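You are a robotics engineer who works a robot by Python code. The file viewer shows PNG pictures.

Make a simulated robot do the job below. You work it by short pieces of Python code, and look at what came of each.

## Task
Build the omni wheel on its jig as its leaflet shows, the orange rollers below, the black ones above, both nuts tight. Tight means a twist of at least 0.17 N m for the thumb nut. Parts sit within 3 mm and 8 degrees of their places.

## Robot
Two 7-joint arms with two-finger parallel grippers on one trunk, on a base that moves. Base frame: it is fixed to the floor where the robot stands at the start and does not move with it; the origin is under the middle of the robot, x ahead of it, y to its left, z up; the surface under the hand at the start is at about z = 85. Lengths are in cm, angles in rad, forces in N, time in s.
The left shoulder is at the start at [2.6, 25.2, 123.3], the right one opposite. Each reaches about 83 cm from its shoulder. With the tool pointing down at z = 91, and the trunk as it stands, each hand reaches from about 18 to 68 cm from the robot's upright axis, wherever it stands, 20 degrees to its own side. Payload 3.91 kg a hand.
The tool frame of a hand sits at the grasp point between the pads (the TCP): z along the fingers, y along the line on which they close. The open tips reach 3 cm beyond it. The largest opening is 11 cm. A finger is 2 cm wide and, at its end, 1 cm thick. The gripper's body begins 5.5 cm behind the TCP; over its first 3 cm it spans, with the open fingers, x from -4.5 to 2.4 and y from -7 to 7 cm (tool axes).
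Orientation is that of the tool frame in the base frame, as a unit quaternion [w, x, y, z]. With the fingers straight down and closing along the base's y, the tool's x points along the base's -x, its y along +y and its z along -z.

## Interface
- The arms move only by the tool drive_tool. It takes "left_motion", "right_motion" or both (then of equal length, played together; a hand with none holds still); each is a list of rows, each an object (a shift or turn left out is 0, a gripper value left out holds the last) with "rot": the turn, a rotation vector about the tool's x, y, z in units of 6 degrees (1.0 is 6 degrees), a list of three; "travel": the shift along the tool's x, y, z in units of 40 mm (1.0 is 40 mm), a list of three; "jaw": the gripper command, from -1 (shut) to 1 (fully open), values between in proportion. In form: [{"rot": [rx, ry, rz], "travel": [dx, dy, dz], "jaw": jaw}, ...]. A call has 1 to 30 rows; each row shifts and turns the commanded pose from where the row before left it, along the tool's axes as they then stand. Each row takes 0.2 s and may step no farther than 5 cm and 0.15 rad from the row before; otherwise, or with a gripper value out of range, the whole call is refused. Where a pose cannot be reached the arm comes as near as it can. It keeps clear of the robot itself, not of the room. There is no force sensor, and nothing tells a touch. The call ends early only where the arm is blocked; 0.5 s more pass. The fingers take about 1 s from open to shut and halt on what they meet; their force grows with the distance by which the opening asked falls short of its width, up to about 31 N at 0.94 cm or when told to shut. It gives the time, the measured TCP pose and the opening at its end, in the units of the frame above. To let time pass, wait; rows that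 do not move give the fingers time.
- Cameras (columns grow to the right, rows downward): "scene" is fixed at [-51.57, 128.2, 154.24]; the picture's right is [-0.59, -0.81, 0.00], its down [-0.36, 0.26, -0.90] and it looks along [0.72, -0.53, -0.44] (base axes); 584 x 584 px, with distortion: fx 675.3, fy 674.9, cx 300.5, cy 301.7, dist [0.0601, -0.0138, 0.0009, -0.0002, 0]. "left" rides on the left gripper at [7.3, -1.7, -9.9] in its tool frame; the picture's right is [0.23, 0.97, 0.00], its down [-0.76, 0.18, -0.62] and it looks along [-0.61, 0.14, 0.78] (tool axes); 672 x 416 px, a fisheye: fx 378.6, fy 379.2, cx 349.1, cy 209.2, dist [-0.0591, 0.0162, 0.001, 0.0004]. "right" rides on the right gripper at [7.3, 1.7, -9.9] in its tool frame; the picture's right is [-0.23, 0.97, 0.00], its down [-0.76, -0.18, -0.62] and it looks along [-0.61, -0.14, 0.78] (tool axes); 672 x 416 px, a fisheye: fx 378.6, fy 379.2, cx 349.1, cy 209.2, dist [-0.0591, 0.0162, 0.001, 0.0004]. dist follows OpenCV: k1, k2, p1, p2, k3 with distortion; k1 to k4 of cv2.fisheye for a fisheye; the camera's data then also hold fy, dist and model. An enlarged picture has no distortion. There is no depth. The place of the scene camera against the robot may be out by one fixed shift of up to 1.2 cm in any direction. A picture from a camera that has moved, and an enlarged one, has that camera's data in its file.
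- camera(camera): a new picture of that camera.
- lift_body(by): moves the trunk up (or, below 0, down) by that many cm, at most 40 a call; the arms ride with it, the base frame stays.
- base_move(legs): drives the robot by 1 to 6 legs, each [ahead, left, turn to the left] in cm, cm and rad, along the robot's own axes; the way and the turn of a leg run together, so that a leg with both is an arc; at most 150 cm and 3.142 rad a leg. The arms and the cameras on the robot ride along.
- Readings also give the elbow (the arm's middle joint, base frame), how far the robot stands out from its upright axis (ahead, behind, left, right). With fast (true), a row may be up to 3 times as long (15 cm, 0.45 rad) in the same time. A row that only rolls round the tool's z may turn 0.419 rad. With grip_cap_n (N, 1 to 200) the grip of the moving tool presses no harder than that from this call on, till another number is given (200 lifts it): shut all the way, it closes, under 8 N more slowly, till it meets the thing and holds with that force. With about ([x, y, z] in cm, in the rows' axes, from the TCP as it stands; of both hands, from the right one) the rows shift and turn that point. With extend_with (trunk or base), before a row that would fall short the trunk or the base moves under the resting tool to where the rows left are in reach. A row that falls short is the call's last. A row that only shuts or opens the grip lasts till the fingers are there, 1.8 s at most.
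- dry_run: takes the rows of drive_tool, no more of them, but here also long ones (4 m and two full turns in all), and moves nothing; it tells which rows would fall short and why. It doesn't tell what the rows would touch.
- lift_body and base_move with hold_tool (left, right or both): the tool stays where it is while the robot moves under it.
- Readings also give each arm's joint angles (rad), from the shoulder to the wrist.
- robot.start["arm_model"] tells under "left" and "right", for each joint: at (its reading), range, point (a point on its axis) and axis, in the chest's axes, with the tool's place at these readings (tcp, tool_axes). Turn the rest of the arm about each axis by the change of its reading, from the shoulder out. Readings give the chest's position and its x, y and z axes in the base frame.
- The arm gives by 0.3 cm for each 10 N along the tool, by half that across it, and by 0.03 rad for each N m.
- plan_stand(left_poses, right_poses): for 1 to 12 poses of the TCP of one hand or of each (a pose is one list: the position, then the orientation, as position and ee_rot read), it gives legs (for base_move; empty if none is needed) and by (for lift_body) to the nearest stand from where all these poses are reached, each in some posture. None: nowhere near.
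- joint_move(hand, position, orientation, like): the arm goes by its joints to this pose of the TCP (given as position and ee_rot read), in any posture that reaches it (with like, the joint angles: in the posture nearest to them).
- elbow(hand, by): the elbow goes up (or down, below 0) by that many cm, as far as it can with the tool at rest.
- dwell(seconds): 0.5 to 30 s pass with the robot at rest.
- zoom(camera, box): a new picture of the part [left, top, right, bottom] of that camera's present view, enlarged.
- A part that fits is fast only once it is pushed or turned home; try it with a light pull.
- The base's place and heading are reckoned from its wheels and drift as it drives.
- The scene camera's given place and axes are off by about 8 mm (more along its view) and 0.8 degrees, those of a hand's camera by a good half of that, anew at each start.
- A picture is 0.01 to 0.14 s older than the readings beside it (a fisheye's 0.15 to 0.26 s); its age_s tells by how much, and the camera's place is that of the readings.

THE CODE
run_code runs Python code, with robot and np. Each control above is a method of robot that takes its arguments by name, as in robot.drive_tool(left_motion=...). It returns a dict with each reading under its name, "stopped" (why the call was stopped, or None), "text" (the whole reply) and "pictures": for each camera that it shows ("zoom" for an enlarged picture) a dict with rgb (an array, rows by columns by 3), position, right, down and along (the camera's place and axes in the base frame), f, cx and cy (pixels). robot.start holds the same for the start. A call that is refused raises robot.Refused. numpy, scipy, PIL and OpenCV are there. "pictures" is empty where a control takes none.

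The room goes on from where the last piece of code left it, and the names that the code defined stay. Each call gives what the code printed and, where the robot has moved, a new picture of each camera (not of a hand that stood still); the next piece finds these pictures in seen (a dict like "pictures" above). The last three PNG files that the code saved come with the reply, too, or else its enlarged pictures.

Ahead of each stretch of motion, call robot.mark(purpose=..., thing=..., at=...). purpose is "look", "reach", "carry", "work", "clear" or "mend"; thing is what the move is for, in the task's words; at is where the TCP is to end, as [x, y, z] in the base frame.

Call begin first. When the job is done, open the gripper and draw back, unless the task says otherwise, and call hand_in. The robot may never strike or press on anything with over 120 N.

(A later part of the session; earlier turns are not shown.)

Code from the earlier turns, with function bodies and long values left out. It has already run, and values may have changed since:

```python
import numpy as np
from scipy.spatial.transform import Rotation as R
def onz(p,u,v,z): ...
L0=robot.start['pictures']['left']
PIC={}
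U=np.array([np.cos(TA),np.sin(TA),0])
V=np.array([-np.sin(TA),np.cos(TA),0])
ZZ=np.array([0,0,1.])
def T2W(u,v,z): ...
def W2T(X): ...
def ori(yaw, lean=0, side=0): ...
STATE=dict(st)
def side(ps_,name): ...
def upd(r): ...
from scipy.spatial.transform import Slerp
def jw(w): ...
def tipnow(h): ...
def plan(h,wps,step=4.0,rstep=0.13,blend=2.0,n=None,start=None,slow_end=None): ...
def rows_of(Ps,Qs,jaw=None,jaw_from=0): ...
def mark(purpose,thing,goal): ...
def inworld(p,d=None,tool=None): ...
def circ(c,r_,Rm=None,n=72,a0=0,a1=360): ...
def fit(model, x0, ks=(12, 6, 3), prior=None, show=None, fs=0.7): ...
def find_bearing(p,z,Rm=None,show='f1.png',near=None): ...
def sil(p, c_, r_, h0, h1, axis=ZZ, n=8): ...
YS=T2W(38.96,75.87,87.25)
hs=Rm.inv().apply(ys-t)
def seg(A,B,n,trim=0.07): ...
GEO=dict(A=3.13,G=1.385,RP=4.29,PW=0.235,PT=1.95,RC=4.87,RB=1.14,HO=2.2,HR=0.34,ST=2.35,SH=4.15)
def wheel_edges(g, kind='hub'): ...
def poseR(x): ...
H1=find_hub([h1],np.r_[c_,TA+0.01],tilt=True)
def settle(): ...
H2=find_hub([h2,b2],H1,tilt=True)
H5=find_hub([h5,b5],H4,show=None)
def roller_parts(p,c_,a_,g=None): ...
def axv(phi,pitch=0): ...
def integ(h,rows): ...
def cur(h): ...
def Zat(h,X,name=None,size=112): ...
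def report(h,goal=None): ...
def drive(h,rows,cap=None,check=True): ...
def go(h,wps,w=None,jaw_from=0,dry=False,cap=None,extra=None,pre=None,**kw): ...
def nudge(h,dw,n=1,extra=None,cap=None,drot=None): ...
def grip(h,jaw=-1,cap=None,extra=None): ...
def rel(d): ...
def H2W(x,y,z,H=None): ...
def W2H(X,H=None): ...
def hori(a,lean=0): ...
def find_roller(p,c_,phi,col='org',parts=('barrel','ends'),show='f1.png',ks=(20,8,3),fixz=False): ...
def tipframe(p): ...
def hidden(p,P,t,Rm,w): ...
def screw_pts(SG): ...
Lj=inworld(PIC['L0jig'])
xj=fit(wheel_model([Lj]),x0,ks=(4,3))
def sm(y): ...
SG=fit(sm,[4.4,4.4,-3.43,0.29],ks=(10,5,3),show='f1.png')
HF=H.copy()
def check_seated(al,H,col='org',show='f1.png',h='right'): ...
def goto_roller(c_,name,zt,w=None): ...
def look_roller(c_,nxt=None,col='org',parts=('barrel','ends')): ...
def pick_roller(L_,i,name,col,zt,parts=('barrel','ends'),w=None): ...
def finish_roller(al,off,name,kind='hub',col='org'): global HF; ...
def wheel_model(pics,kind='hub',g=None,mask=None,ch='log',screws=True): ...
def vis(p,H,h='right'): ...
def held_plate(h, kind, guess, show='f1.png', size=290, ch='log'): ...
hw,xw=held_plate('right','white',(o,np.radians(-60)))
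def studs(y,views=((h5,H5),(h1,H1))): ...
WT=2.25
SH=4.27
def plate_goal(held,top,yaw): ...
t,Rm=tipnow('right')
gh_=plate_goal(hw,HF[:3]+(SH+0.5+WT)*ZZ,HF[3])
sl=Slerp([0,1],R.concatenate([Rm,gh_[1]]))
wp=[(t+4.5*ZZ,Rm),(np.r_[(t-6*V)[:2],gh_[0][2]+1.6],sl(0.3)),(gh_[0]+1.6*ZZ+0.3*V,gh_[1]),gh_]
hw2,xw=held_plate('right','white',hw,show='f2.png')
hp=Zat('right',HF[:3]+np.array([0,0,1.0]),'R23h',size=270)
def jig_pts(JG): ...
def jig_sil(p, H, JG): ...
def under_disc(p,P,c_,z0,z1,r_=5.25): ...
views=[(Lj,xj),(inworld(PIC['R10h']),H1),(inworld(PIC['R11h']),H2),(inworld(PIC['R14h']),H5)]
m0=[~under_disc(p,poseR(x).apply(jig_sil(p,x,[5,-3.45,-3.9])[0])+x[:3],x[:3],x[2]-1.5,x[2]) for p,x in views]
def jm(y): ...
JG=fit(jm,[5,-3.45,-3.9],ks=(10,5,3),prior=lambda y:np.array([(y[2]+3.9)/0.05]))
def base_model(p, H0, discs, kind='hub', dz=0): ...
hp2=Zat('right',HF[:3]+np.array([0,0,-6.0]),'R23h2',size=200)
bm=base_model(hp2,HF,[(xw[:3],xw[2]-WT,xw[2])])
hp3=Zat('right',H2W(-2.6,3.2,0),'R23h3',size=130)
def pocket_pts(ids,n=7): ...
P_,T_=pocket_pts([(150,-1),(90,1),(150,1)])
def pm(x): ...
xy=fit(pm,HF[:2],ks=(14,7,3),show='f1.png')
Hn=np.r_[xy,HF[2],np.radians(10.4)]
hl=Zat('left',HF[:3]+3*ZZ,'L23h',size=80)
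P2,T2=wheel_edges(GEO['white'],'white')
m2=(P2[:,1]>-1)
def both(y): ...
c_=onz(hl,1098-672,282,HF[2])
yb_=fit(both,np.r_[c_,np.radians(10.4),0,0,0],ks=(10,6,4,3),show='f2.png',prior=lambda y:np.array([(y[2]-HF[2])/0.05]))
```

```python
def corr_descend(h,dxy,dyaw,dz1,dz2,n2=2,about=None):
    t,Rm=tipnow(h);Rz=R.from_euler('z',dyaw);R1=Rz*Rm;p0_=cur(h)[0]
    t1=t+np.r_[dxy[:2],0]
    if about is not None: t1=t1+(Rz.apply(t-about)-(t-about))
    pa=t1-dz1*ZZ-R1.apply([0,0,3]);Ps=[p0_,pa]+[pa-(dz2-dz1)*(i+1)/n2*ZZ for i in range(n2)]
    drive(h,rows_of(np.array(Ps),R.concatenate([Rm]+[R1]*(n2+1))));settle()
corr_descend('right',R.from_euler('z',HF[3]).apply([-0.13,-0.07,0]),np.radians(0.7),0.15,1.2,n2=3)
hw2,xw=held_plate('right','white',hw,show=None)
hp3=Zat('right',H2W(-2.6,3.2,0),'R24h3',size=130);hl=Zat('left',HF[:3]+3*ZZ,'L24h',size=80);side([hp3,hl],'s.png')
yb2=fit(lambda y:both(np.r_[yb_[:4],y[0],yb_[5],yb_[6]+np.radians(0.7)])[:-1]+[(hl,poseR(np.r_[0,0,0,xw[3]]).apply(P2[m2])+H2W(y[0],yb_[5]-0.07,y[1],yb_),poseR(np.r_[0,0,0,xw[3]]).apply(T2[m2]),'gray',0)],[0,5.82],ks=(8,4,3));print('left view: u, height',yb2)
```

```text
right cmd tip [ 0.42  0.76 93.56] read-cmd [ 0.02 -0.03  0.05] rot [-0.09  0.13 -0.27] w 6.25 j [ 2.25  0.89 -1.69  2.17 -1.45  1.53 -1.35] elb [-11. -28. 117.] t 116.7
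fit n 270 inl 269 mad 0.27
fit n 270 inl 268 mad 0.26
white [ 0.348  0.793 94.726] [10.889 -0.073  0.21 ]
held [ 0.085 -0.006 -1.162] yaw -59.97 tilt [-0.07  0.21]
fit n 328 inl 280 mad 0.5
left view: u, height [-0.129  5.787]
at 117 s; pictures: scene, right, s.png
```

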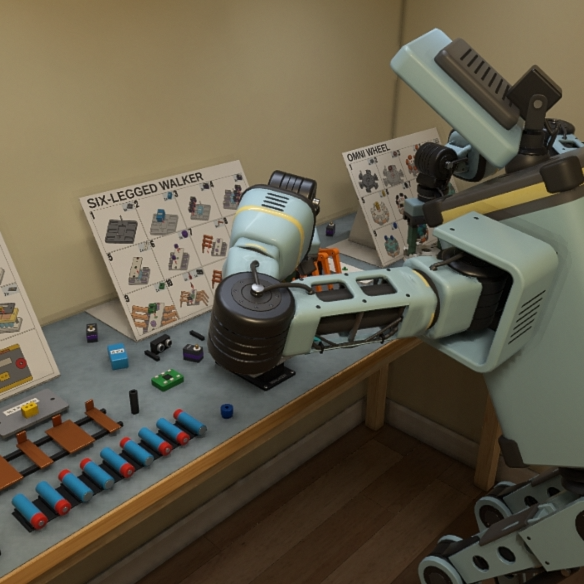

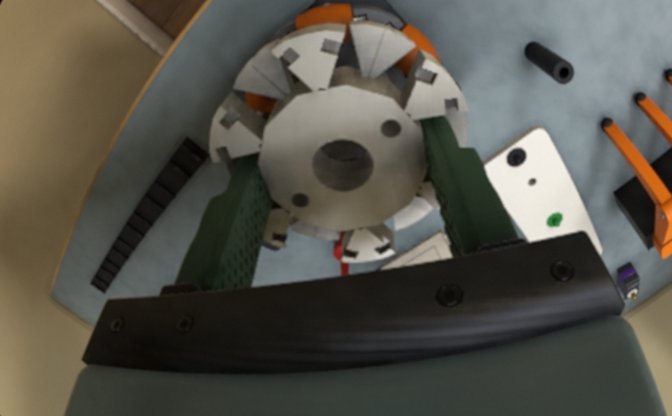

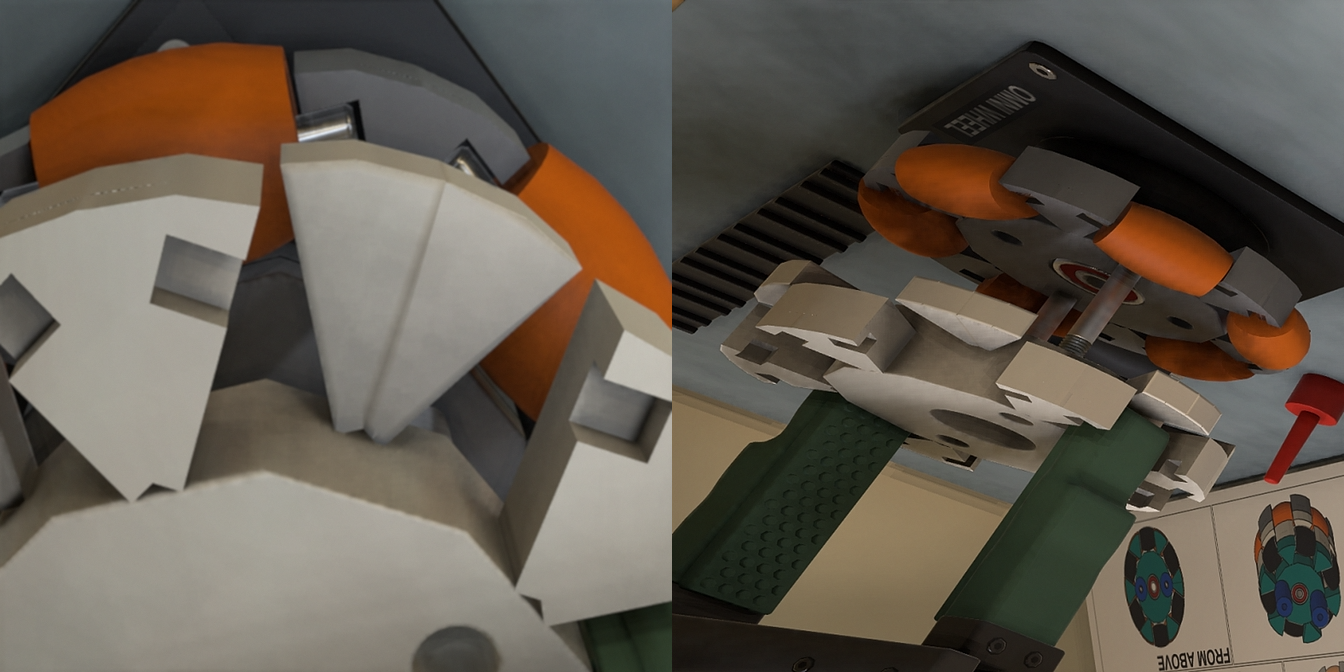

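```python
nudge('right',-2.65*ZZ,n=3);settle()
hw2,xw=held_plate('right','white',hw,show=None)
sp=Zat('right',xw[:3]+0.5*ZZ,'R25s',size=170)
def studs_on(p,X): return lambda y:[(p,*circ(H2W(y[0]+s_*2.35*-y[2],y[1]+s_*2.35,y[3],X),0.196,n=20),'gray',0) for s_ in(1,-1)]
y_=fit(studs_on(sp,xw),[0,0,0,1.1],ks=(14,7,3),show='f1.png');print('studs rel plate x,y',y_[:2],'yaw',np.degrees(y_[2]),'stick out',y_[3])
```

```text
right cmd tip [ 0.42  0.76 90.91] read-cmd [ 0.11  0.01 -0.1 ] rot [-0.09  0.13 -0.27] w 6.25 j [ 2.2   0.89 -1.72  2.17 -1.52  1.49 -1.34] elb [-11. -28. 115.] t 118.4
fit n 263 inl 254 mad 0.48
fit n 262 inl 254 mad 0.26
white [ 0.347  0.791 92.078] [10.808  0.03   0.207]
held [ 0.084 -0.007 -1.163] yaw -59.97 tilt [0.03 0.21]
fit n 36 inl 30 mad 0.33
studs rel plate x,y [0.065 0.055] yaw -0.20410917336108728 stick out 1.1445915494728263
at 119 s; pictures: scene, right, f1.png
```

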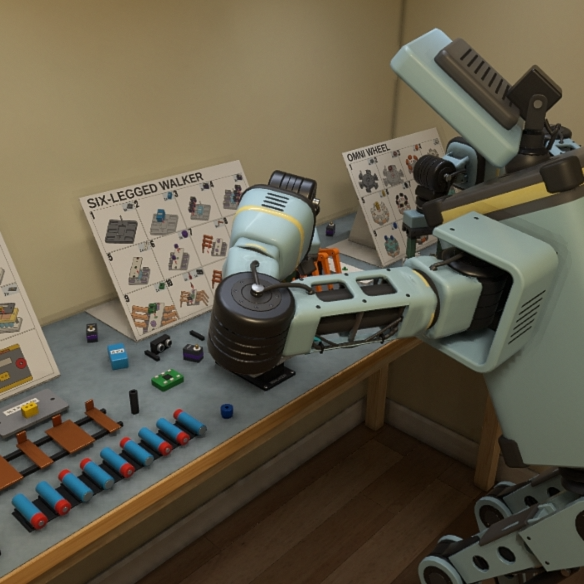

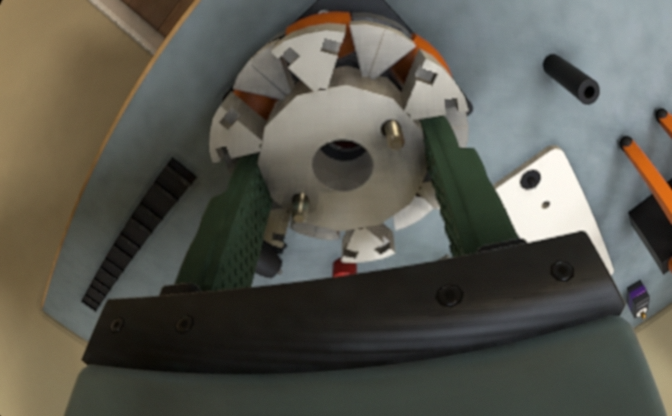

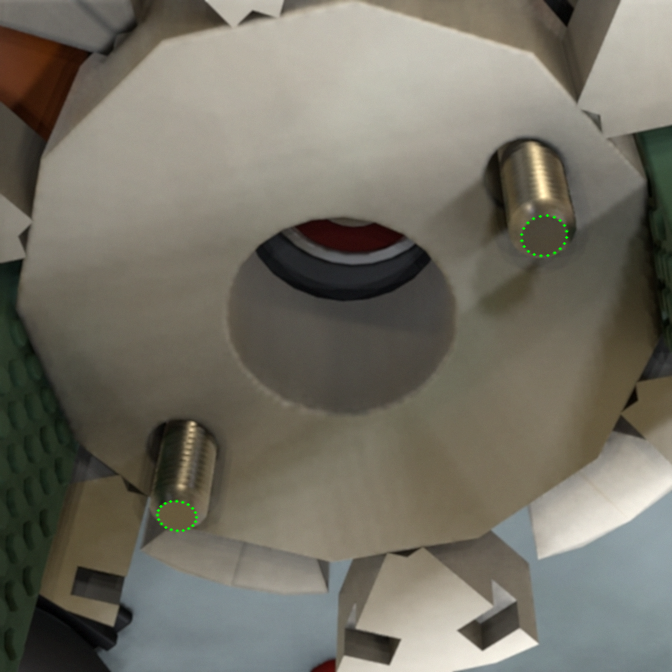

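```python
corr_descend('right',R.from_euler('z',xw[3]).apply([0.06,0.05,0]),np.radians(-0.2),0.1,0.92,n2=2)
hw2,xw=held_plate('right','white',hw,show=None)
sp=Zat('right',xw[:3]+1.0*ZZ,'R26s',size=170)
y_=fit(studs_on(sp,xw),[0,0,0,2.02],ks=(14,7,3),show='f1.png');print('studs rel plate x,y',y_[:2],'yaw',np.degrees(y_[2]),'stick out',y_[3])
hl=Zat('left',HF[:3]+1*ZZ,'L26h',size=70);side([hl],'s.png')
```

```text
right cmd tip [ 0.48  0.81 89.99] read-cmd [ 0.08 -0.01 -0.07] rot [ 0.04  0.23 -0.07] w 6.25 j [ 2.18  0.88 -1.72  2.17 -1.54  1.48 -1.34] elb [-10. -28. 115.] t 119.9
fit n 264 inl 254 mad 0.49
fit n 264 inl 256 mad 0.28
white [ 0.407  0.843 91.156] [10.948 -0.05   0.252]
held [ 0.085 -0.007 -1.162] yaw -59.97 tilt [-0.05  0.25]
fit n 38 inl 37 mad 0.21
studs rel plate x,y [-0.02   0.012] yaw -0.15834585077777805 stick out 1.9577060052129187
at 120 s; pictures: scene, right, f1.png, s.png
```

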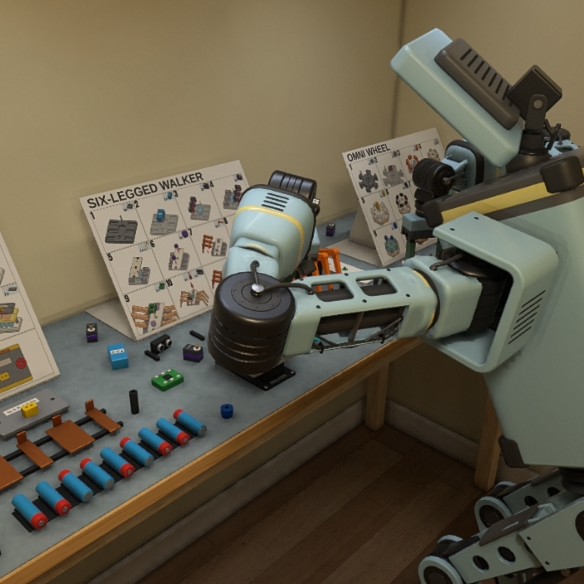

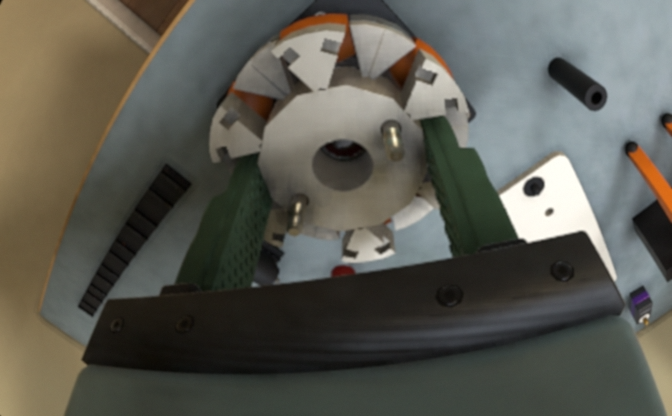

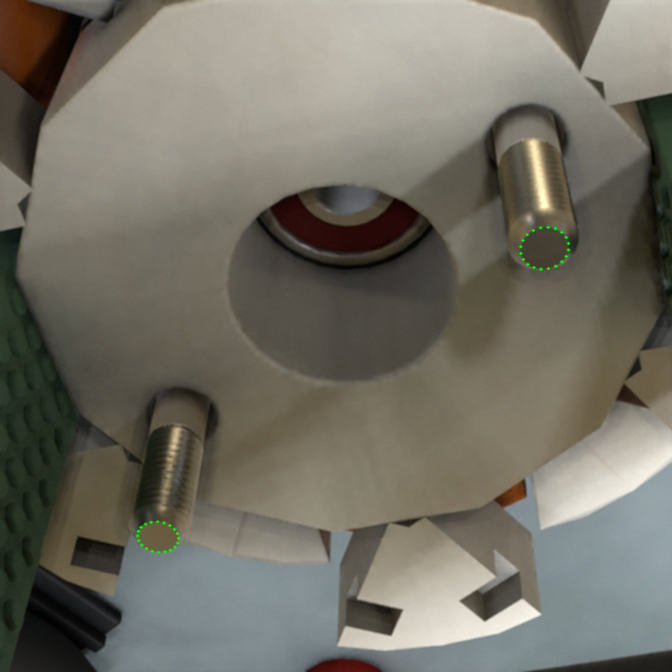

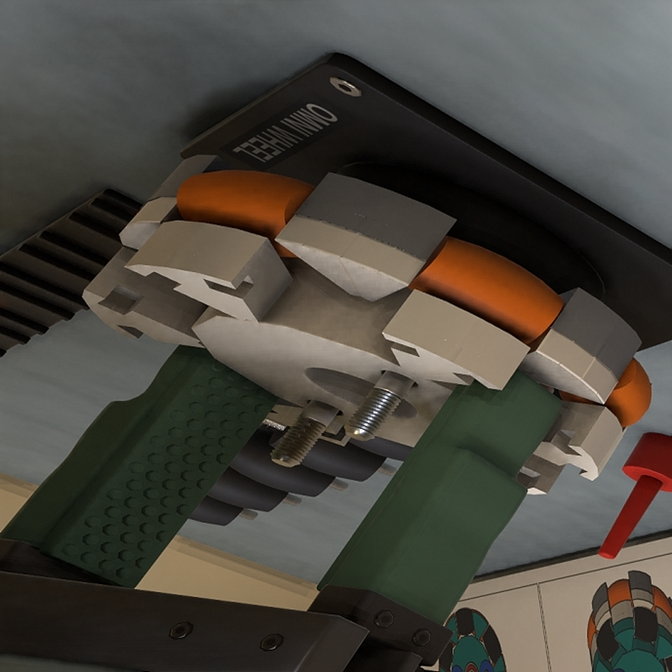

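```python
def roller_model(pics,col='org',parts=('barrel','ends'),g=None):
    def mod(x):
        L_=[]
        for p in pics:
            o=roller_parts(p,x[:3],axv(x[3]),g)
            for n in parts: L_.append((p,*o[n],'org' if col=='org' and n!='axle' else 'gray',0))
        return L_
    return mod
h1=inworld(PIC['R10h']);c_=onz(h1,348,628,H1[2]-2.62)
xk=find_roller(h1,c_,H1[3],'blk',ks=(8,4,3),show='f1.png',fixz=True);print('black0',W2H(xk[:3],H1),np.degrees(xk[3]-H1[3]))
e0=inworld(PIC['L0or0']);c_=onz(e0,510,556,xj[2]-2.62);xk=find_roller(e0,c_,xj[3],'blk',ks=(8,4,3),show=None,fixz=True);print('black0 L',W2H(xk[:3],xj))
c_=onz(e0,454,263,xj[2]-2.62);xk=find_roller(e0,c_,xj[3],'org',ks=(8,4,3),show=None,fixz=True);print('orange0 L',W2H(xk[:3],xj))
Lf=dict(L0);Lf['cam']='left';Lf=inworld(Lf);print('black5',W2H(onz(Lf,99,145,xj[2]-2.62),xj),'black0',W2H(onz(Lf,222,142,xj[2]-2.62),xj),'or5',W2H(onz(Lf,88,100,xj[2]-2.62),xj))
# spacer size, with the table plane taken from the bearing in the same view
for nb,ny in(('R3b','R3y'),('RfB1','RfB1')):
    pb,py=inworld(PIC[nb]),inworld(PIC[ny]);xb_=find_bearing(pb,85.55,show=None,near=(190,390) if nb==ny else None);zt=xb_[2]-0.7
    yaw_=np.degrees(np.arctan2(*(YS-py['position'])[1::-1]))
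    def smod(y):
        c_=np.r_[y[:2],zt+y[3]];Rz=R.from_euler('z',yaw_,degrees=True)
        return [(py,*circ(c_,y[2]),'gray',1),(py,*circ(np.r_[y[:2],zt],y[2],Rz,a0=115,a1=245),'R',1),(py,*sil(py,c_,y[2],-2.1,-0.2,ZZ,12),'R',0)]
    uv=(335,452) if nb!=ny else (531,279);c_=onz(py,*uv,zt+2.4)
    print(nb,fit(smod,np.r_[c_[:2],1.09,2.4],ks=(15,8,4,3),show='f2.png')[2:])
```

```text
fit n 40 inl 38 mad 0.61
black0 [  3.983 -11.866  -2.62 ] -6.731527712827499
fit n 52 inl 51 mad 0.21
black0 L [  4.001 -11.942  -2.62 ]
fit n 69 inl 68 mad 0.27
orange0 L [ -3.995 -11.939  -2.62 ]
black5 [  4.092 -34.377  -2.62 ] black0 [  3.933 -11.731  -2.62 ] or5 [ -4.005 -34.293  -2.62 ]
fit n 144 inl 137 mad 0.54
fit n 144 inl 137 mad 0.54
bias -0.00033431584702486264
fit n 166 inl 163 mad 0.27
R3b [1.078 2.414]
fit n 144 inl 144 mad 0.28
fit n 144 inl 144 mad 0.25
bias 0.0044412268022805184
fit n 143 inl 142 mad 0.24
RfB1 [1.079 2.4  ]
at 120 s; pictures: f1.png, f2.png
```

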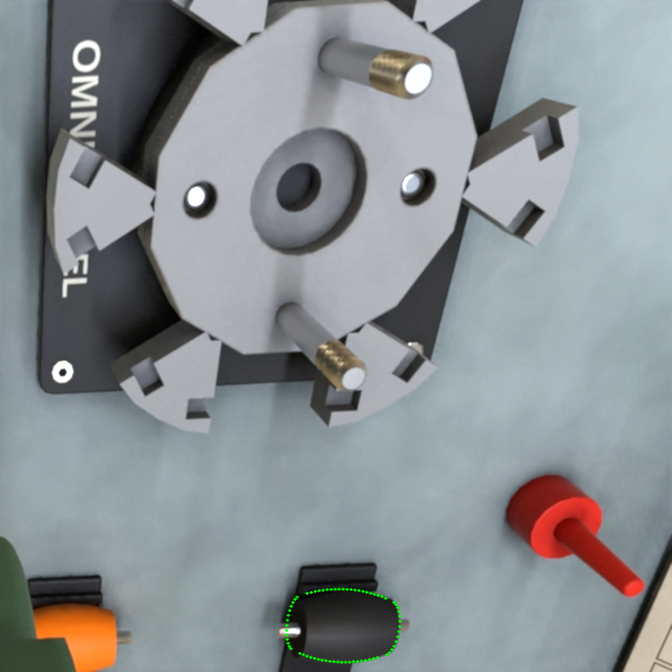

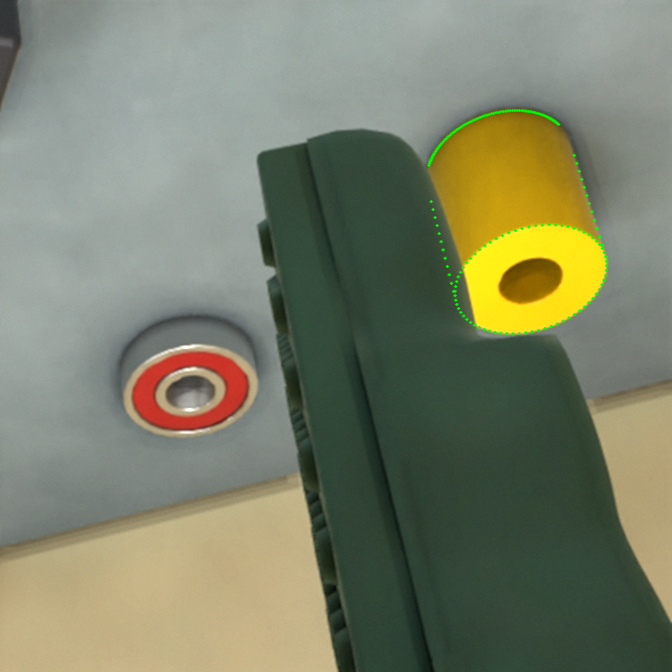

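```python
HUBF=HF.copy();WF=np.r_[xw[:3],np.radians(10.6)];WF[2]=HF[2]+WT+0.0
BLK=[H2W(4.0,-11.97-4.5*i,-2.6+0.025*i) for i in range(6)]
SR=1.08
def spacer_full(p,t,Rm):
    def mod(y):
        ax=Rm.apply([-np.sin(y[3]),y[5],-np.cos(y[3])]);ax/=np.linalg.norm(ax);c_=t+Rm.apply(y[:3]);d_=c_-p['position'];d_-=ax*(d_@ax);d_/=np.linalg.norm(d_)
        Rz=R.from_matrix(np.stack([d_,np.cross(ax,d_),ax],1));cb=c_-y[4]*ax
        return [(p,*circ(c_,SR,Rz,a0=-65,a1=65,n=40),'R',1),(p,*circ(c_,SR,Rz,a0=120,a1=240,n=30),'gray',0),(p,*circ(c_,0.453,Rz,n=40),'gray',-1),(p,*circ(cb,SR,Rz,a0=100,a1=260,n=60),'yel',1),(p,*sil(p,c_,SR,-2.2,-1.3,ax,8),'yel',0)]
    return mod
def held_spacer(y0,show='f2.png'):
    t,Rm=tipnow('left');a=Zat('left',t+Rm.apply(y0[:3])-1.1*ZZ,size=112);t,Rm=tipframe(a)
    y=fit(spacer_full(a,t,Rm),y0,ks=(10,5,3),show=show,prior=lambda y:np.array([y[5]/0.003]));print('spacer',y[:3].round(3),'lean',np.degrees(y[3]).round(2),'h',y[4].round(3))
    ax=np.array([-np.sin(y[3]),0,-np.cos(y[3])]);return y,y[:3]-y[4]*ax
ysp,sb=held_spacer(np.r_[hs+[0.07,0,-0.12],np.radians(26),2.42,0]);print(sb)
gsp=hori(-84,26)
gL=(WF[:3]+2.8*ZZ-gsp.apply(sb),gsp);tL,RL=tipnow('left')
wl_=[(gL[0]+2.0*ZZ+5*V,gsp),gL]
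tR,RR=tipnow('right');gR=(BLK[1]+1.7*ZZ,hori(-90))
wr_=[(tR+5.0*ZZ,RR),(np.r_[(BLK[1]+5*V)[:2],tR[2]+4.5],hori(-75)),(gR[0]+3*ZZ,gR[1]),gR]
PL,QL=plan('left',wl_,blend=4,step=4.2);PR,QR=plan('right',wr_,blend=2.5,step=4.2);print(len(PL),len(PR))
rl=rows_of(PL,QL);rr=rows_of(PR,QR,jw(3.3),4)
n=max(len(rl),len(rr));rl=[{'travel':[0,0,0]}]*(n-len(rl))+rl;rr=rr+[{'travel':[0,0,0]}]*(n-len(rr))
print(robot.dry_run(left_motion=rl,right_motion=rr)['text'])
for i in range(len(PL)):print(W2H(PL[i]).round(0),W2H(PR[min(i,len(PR)-1)]).round(0))
```

```text
fit n 166 inl 159 mad 0.38
spacer [-0.099 -0.005 -0.878] lean 26.25 h 2.465
[ 0.991 -0.005  1.333]
15 13
every row is in reach
[ 0. 47. 15.] [ 0. -0.  4.]
[ 0. 46. 15.] [ 0. -0.  5.]
[ 0. 44. 14.] [ 0. -0.  8.]
[-0. 40. 14.] [ 1. -2.  9.]
[-0. 36. 14.] [ 1. -4.  9.]
[-0. 32. 14.] [ 2. -6.  9.]
[-0. 28. 13.] [ 3. -7.  9.]
[-0. 24. 13.] [ 3. -9.  9.]
[-0. 20. 13.] [  4. -11.   8.]
[-0. 16. 12.] [  4. -13.   7.]
[-0. 12. 12.] [  4. -15.   6.]
[-0.  8. 12.] [  4. -16.   3.]
[-0.  5. 11.] [  4. -16.   2.]
[-0.  2. 10.] [  4. -16.   2.]
[-0.  1.  9.] [  4. -16.   2.]
at 120 s; pictures: scene, f2.png
```

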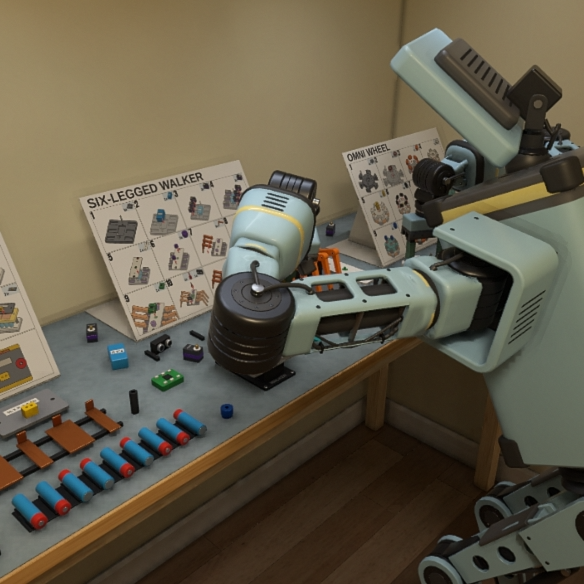

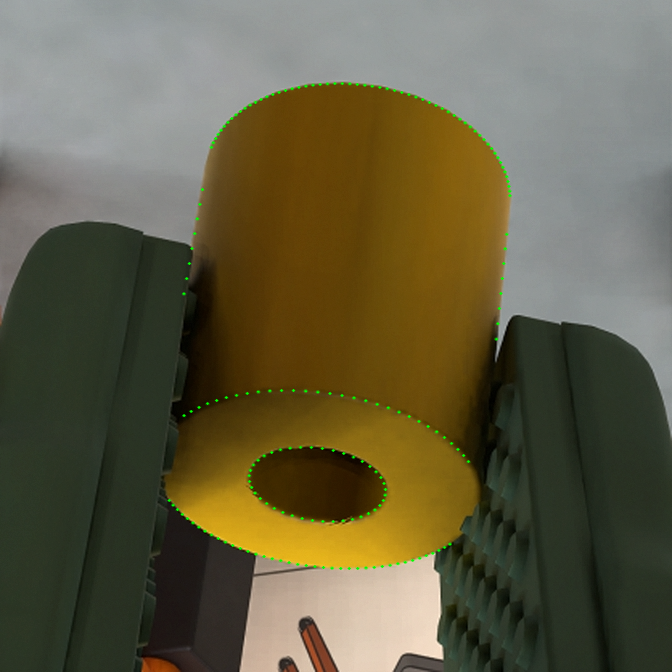

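```python
def drive2(rl,rr):
    n=max(len(rl),len(rr));Zr={'travel':[0,0,0]};rl=rl+[Zr]*(n-len(rl));rr=rr+[Zr]*(n-len(rr))
    tx=robot.dry_run(left_motion=rl,right_motion=rr)['text']
    if 'every row' not in tx: raise RuntimeError(tx)
    r=upd(robot.drive_tool(left_motion=rl,right_motion=rr));integ('left',rl);integ('right',rr);report('left');report('right')
    if r['stopped'] or 'short' in r['text']: print(r['text']);raise RuntimeError('stopped')
mark('clear','white middle plate',tipnow('right'))
grip('right',jw(7.1),cap=14)
mark('carry','yellow spacer',(WF[:3]-1.0*ZZ-gsp.apply(sb),gsp))
drive2(rl,rr);settle()
wl=Zat('left',WF[:3],'L27w',size=240)
def white_fit(p,G,h,show='f1.png',extra_hide=None,prior=None,ks=(14,7,3)):
    t,Rm=tipframe(p)
    def m(P):
        Wp=R.from_euler('z',G[3]).apply(P)+G[:3];v=~hidden(p,Wp,t,Rm,STATE[h+'_width'])
        return v&~extra_hide(Wp) if extra_hide else v
    x=fit(wheel_model([p],'white',mask=m,ch='gray'),G[:4],ks=ks,show=show,prior=prior);print('white',W2T(x[:3]),np.degrees(x[3]).round(2));return x
WL=white_fit(wl,WF,'left',ks=(20,10,5,3))
ysp,sb=held_spacer(ysp);t,Rm=tipframe(wl);print('bore - spacer foot',rel(WL[:3]-t-Rm.apply(sb)))
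```

```text
right cmd tip [ 0.48  0.81 89.99] read-cmd [ 0.04 -0.05 -0.  ] rot [ 0.45 -0.08 -0.07] w 7.03 j [ 2.18  0.89 -1.72  2.17 -1.54  1.47 -1.34] elb [-10. -28. 115.] t 121.0
left cmd tip [ 0.45  0.54 95.59] read-cmd [-0.11 -0.02  0.13] rot [ 0.01 -0.14  0.03] w 2.02 j [ 2.11 -0.08 -1.52  1.56 -1.61  1.17 -2.96] elb [ -2.  41. 114.] t 124.6
right cmd tip [  4.69 -15.55  88.03] read-cmd [ 0.02 -0.05  0.01] rot [ 0.23  0.1  -0.06] w 3.29 j [ 2.17  1.22 -1.78  1.96 -1.57  1.46 -0.83] elb [-19. -35. 113.] t 124.6
fit n 279 inl 269 mad 0.45
white [ 0.495  0.892 91.124] 10.72
fit n 178 inl 167 mad 0.26
spacer [-0.11  -0.002 -0.851] lean 26.0 h 2.471
bore - spacer foot [ 0.072  0.082 -2.804]
at 125 s; pictures: scene, right, left, f1.png, f2.png
```

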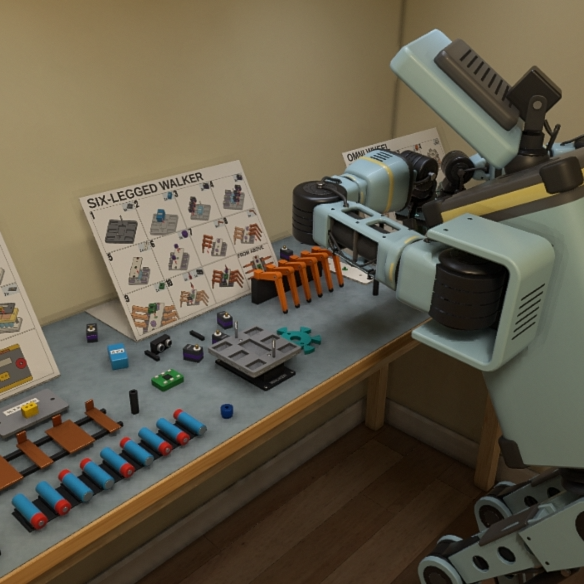

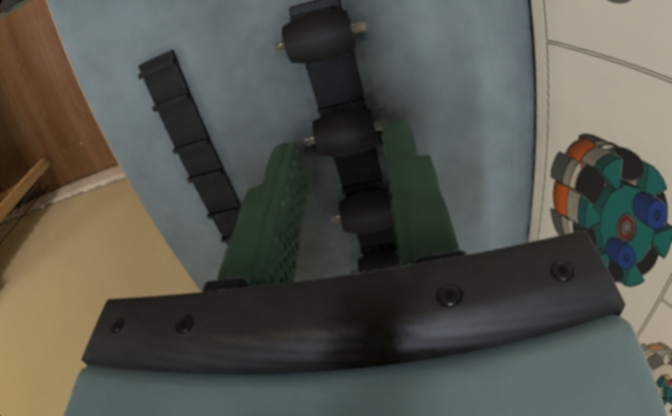

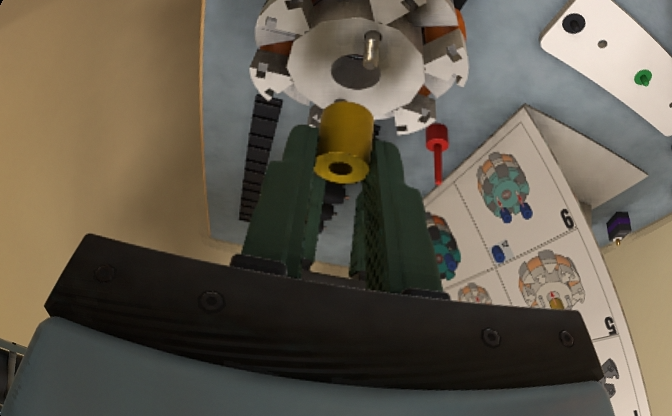

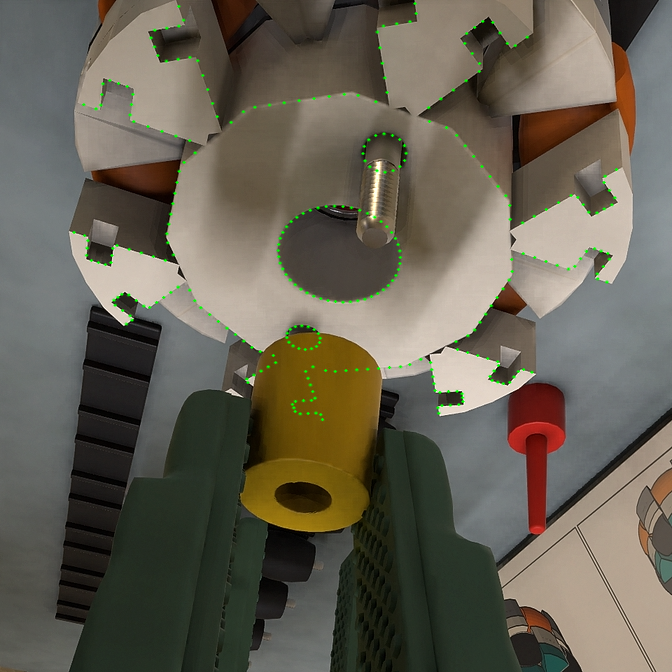

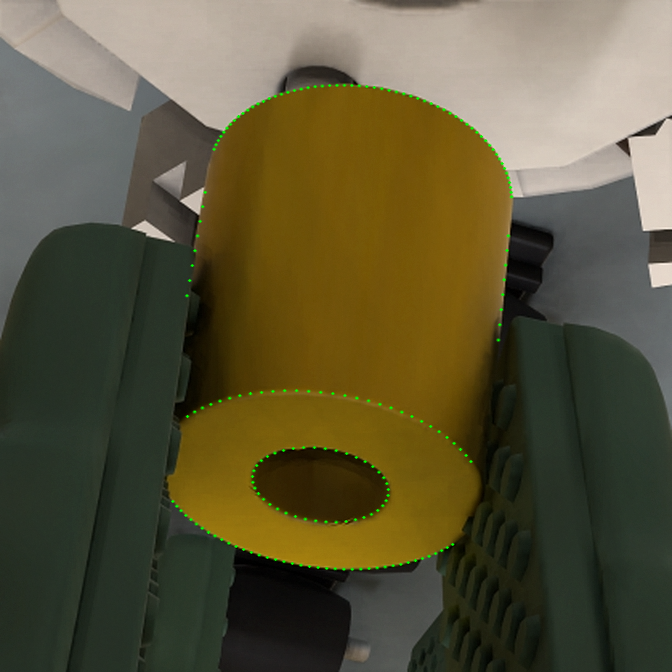

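```python
foot=t+Rm.apply(sb);dw=WL[:3]-foot
corr_descend('left',dw,np.radians(2),0.7,2.5,n2=2,about=tipnow('left')[0]+tipnow('left')[1].apply(sb))
def spacer_look():
    global WL,ysp,sb
    wl=Zat('left',WL[:3],size=260);t,Rm=tipframe(wl);c_=t+Rm.apply(ysp[:3])
    WL=white_fit(wl,WL,'left',extra_hide=lambda P:under_disc(wl,P,c_,max(c_[2]-2.5,WL[2]+0.01),c_[2],1.2),ks=(10,5,3))
    ysp,sb=held_spacer(ysp);d_=WL[:3]-t-Rm.apply(sb);print('bore - spacer foot',rel(d_));return d_
dw=spacer_look()
```

```text
left cmd tip [ 0.53  0.62 93.09] read-cmd [-0.06 -0.08  0.05] rot [ 0.1  -0.16  0.06] w 2.02 j [ 2.08 -0.08 -1.57  1.57 -1.66  1.13 -2.9 ] elb [ -2.  41. 113.] t 126.0
fit n 211 inl 187 mad 0.28
white [ 0.441  0.923 91.203] 10.58
fit n 163 inl 157 mad 0.27
spacer [-0.066 -0.005 -0.924] lean 26.0 h 2.453
bore - spacer foot [-0.041 -0.04  -0.291]
at 127 s; pictures: scene, left, f1.png, f2.png
```

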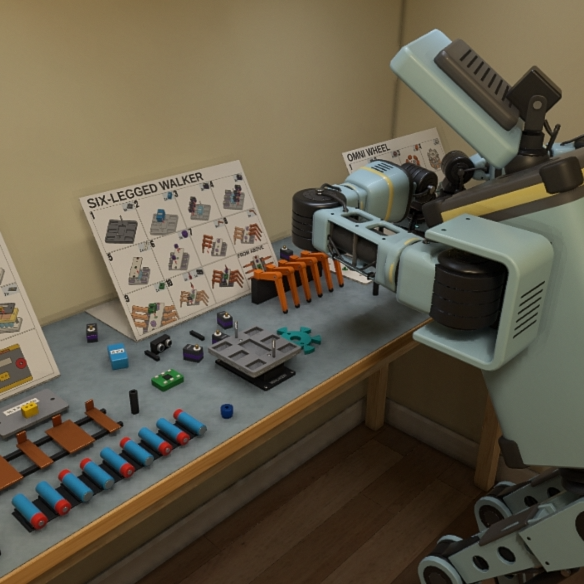

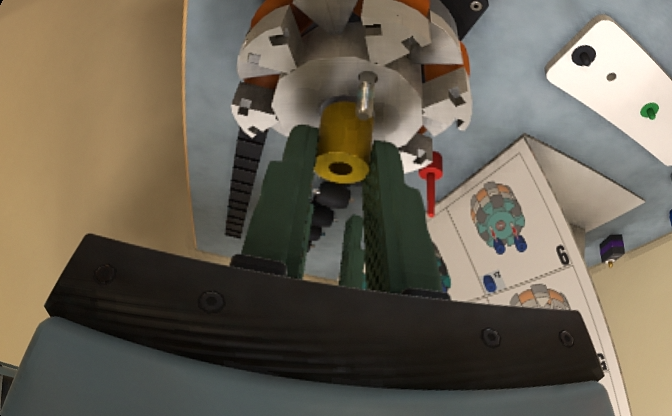

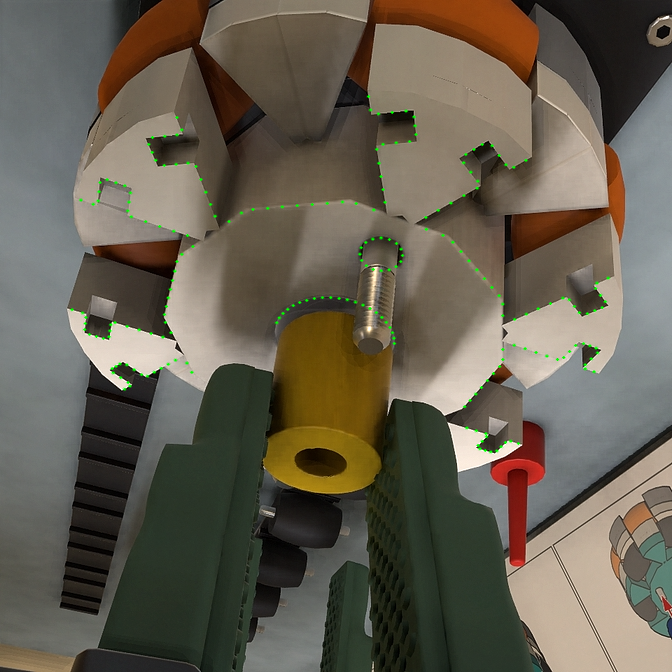

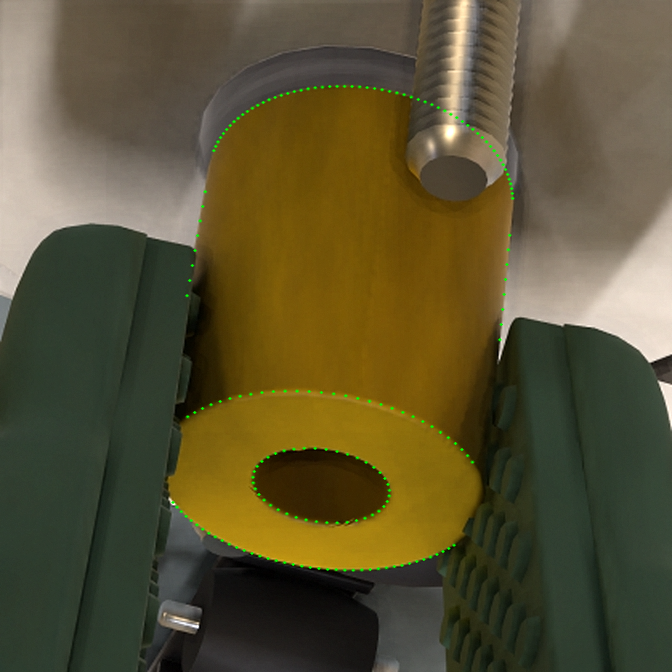

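```python
corr_descend('left',-0.04*U-0.015*V,0,0.08,0.75,n2=2)
dw=spacer_look()
```

```text
left cmd tip [ 0.49  0.61 92.34] read-cmd [0.07 0.01 0.4 ] rot [-0.21 -0.21  0.05] w 2.0 j [ 2.07 -0.08 -1.57  1.57 -1.67  1.12 -2.9 ] elb [ -2.  41. 112.] t 127.5
fit n 45 inl 35 mad 0.66
white [ 0.47   0.918 91.242] 10.18
fit n 155 inl 146 mad 0.47
spacer [-0.132 -0.019 -0.891] lean 31.11 h 2.452
bore - spacer foot [ 0.067 -0.16   0.492]
at 128 s; pictures: scene, left, f1.png, f2.png
```

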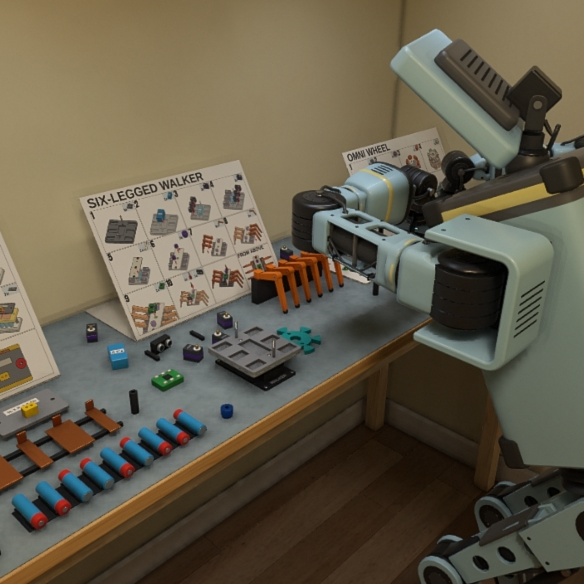

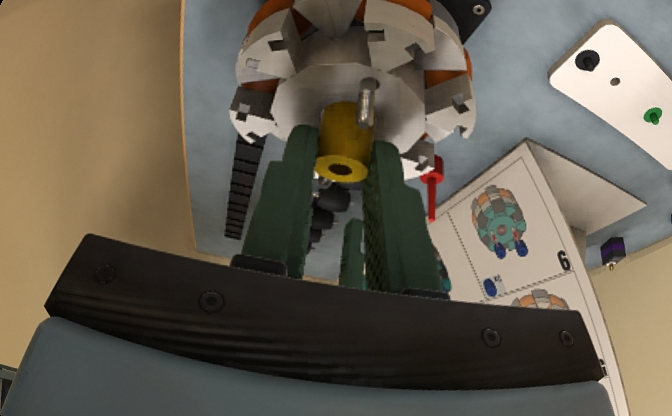

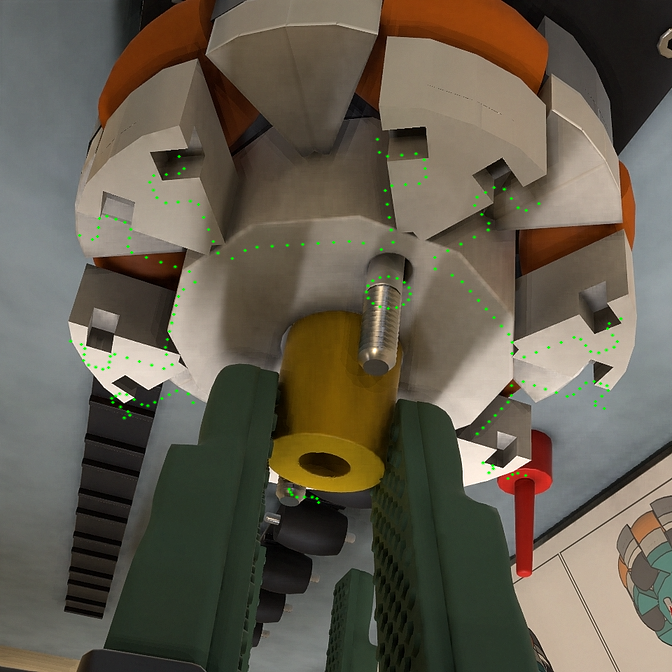

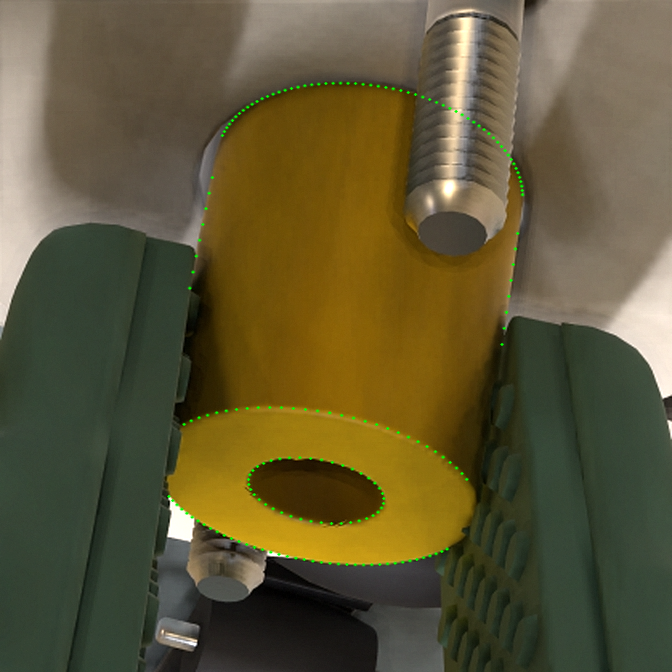

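```python
wl=Zat('left',WL[:3],size=260);t,Rm=tipframe(wl);c_=t+Rm.apply(ysp[:3])
G=np.r_[T2W(0.44,0.92,90.8),np.radians(10.6)]
WB=white_fit(wl,G,'left',extra_hide=lambda P:under_disc(wl,P,c_,G[2]+0.01,c_[2],1.2),ks=(16,8,4,3))
a=Zat('left',t+Rm.apply(ysp[:3])-1.1*ZZ,size=112)
ys2=fit(spacer_full(a,t,Rm),ysp,ks=(8,5,3),show='f2.png',prior=lambda y:np.array([y[5]/0.05]));print(ys2,np.degrees(ys2[3]),np.degrees(ys2[5]))
ax=Rm.apply([-np.sin(ys2[3]),ys2[5],-np.cos(ys2[3])]);ax/=np.linalg.norm(ax);foot=t+Rm.apply(ys2[:3])-ys2[4]*ax
print('axis',rel(ax),'foot - bore',rel(foot-WB[:3]))
e1=V-ax*(V@ax);e1/=np.linalg.norm(e1);near=foot+SR*e1;print('near edge - bore centre',rel(near-WB[:3]))
o=np.array(a['position']);k=(WB[2]-o[2])/(near[2]-o[2]);print('scale',k,'near edge if on plate',rel(o+k*(near-o)-WB[:3]),'foot',rel(o+k*(foot-o)-WB[:3]))
```

```text
fit n 194 inl 174 mad 0.26
white [ 0.429  1.044 90.903] 10.34
fit n 157 inl 144 mad 0.48
[-0.128 -0.017 -0.904  0.543  2.453 -0.025] 31.130645540937046 -1.4444864949881429
axis [-0.015 -0.086  0.996] foot - bore [ 0.035  0.055 -0.143]
near edge - bore centre [ 0.033  1.131 -0.051]
scale 0.994816642006697 near edge if on plate [0.016 1.185 0.   ] foot [ 0.018  0.115 -0.092]
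at 128 s; pictures: f1.png, f2.png
```

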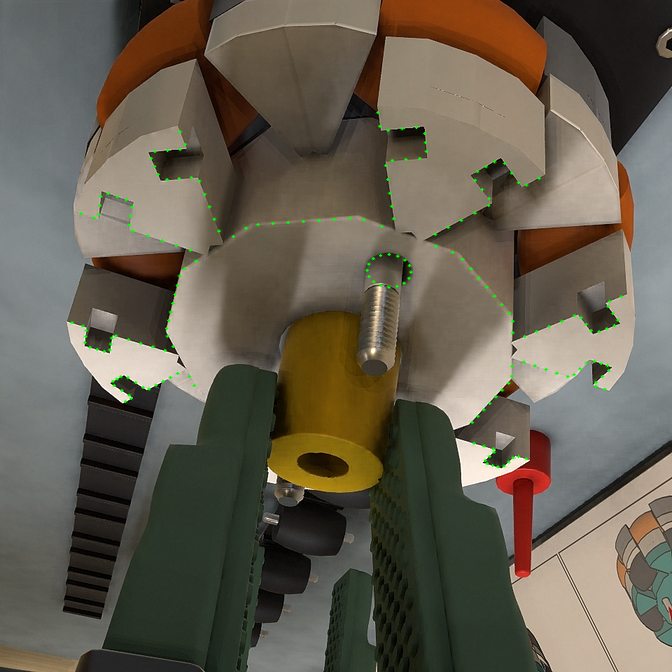

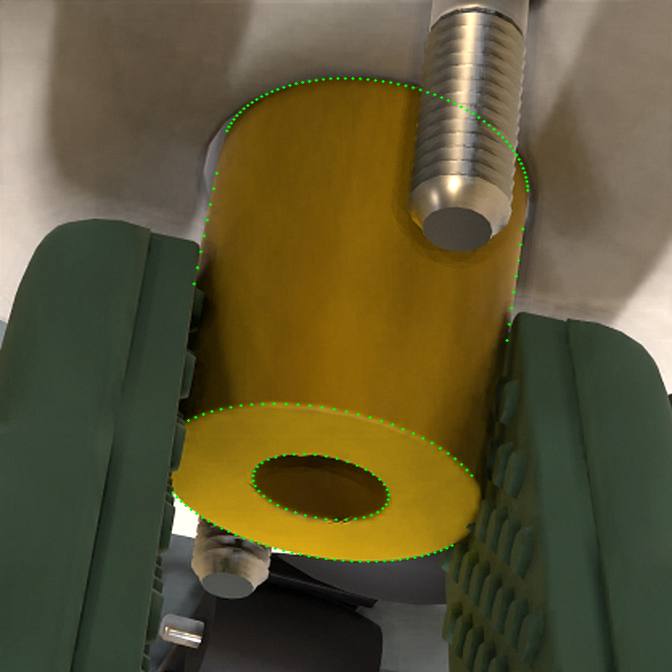

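```python
SR=1.0745
WL=np.r_[T2W(0.441,0.923,91.203),np.radians(10.58)]
ys2=fit(spacer_full(a,t,Rm),ys2,ks=(5,3),prior=lambda y:np.array([y[5]/0.05]));ysp=ys2.copy();ysp[5]=0
sb=ys2[:3]-ys2[4]*np.array([-np.sin(ys2[3]),ys2[5]*0.5,-np.cos(ys2[3])]);print(sb)
gsp=hori(-82,np.degrees(ys2[3]))
g=(WL[:3]+0.25*ZZ-gsp.apply(sb),gsp);tc,Rc=tipnow('left')
mark('mend','yellow spacer',g)
Ps=np.array([cur('left')[0],cur('left')[0]+0.55*ZZ,g[0]-gsp.apply([0,0,3])]);drive('left',rows_of(Ps,R.concatenate([Rc,Rc,gsp])));settle()
def held_spacer(y0,show='f2.png'):
    t,Rm=tipnow('left');a=Zat('left',t+Rm.apply(y0[:3])-1.1*ZZ,size=112);t,Rm=tipframe(a)
    y=fit(spacer_full(a,t,Rm),y0,ks=(10,5,3),show=show,prior=lambda y:np.array([y[5]/0.05]));print('spacer',y[:3].round(3),'lean',np.degrees(y[3]).round(2),'side',np.degrees(y[5]).round(2),'h',y[4].round(3))
    ax=np.array([-np.sin(y[3]),y[5],-np.cos(y[3])]);return y,y[:3]-y[4]*ax
dw=spacer_look()
```

```text
fit n 159 inl 148 mad 0.44
[1.168 0.007 1.135]
left cmd tip [ 0.5   0.51 93.03] read-cmd [0.14 0.06 0.01] rot [0.2  0.09 0.04] w 1.95 j [ 2.04 -0.03 -1.56  1.63 -1.72  1.05 -2.88] elb [ -2.  43. 112.] t 128.9
fit n 216 inl 193 mad 0.29
white [ 0.401  0.898 91.202] 10.16
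fit n 166 inl 161 mad 0.27
spacer [-0.097 -0.027 -0.96 ] lean 32.01 side -1.45 h 2.442
bore - spacer foot [-0.064 -0.069 -0.257]
at 129 s; pictures: scene, left, f1.png, f2.png
```

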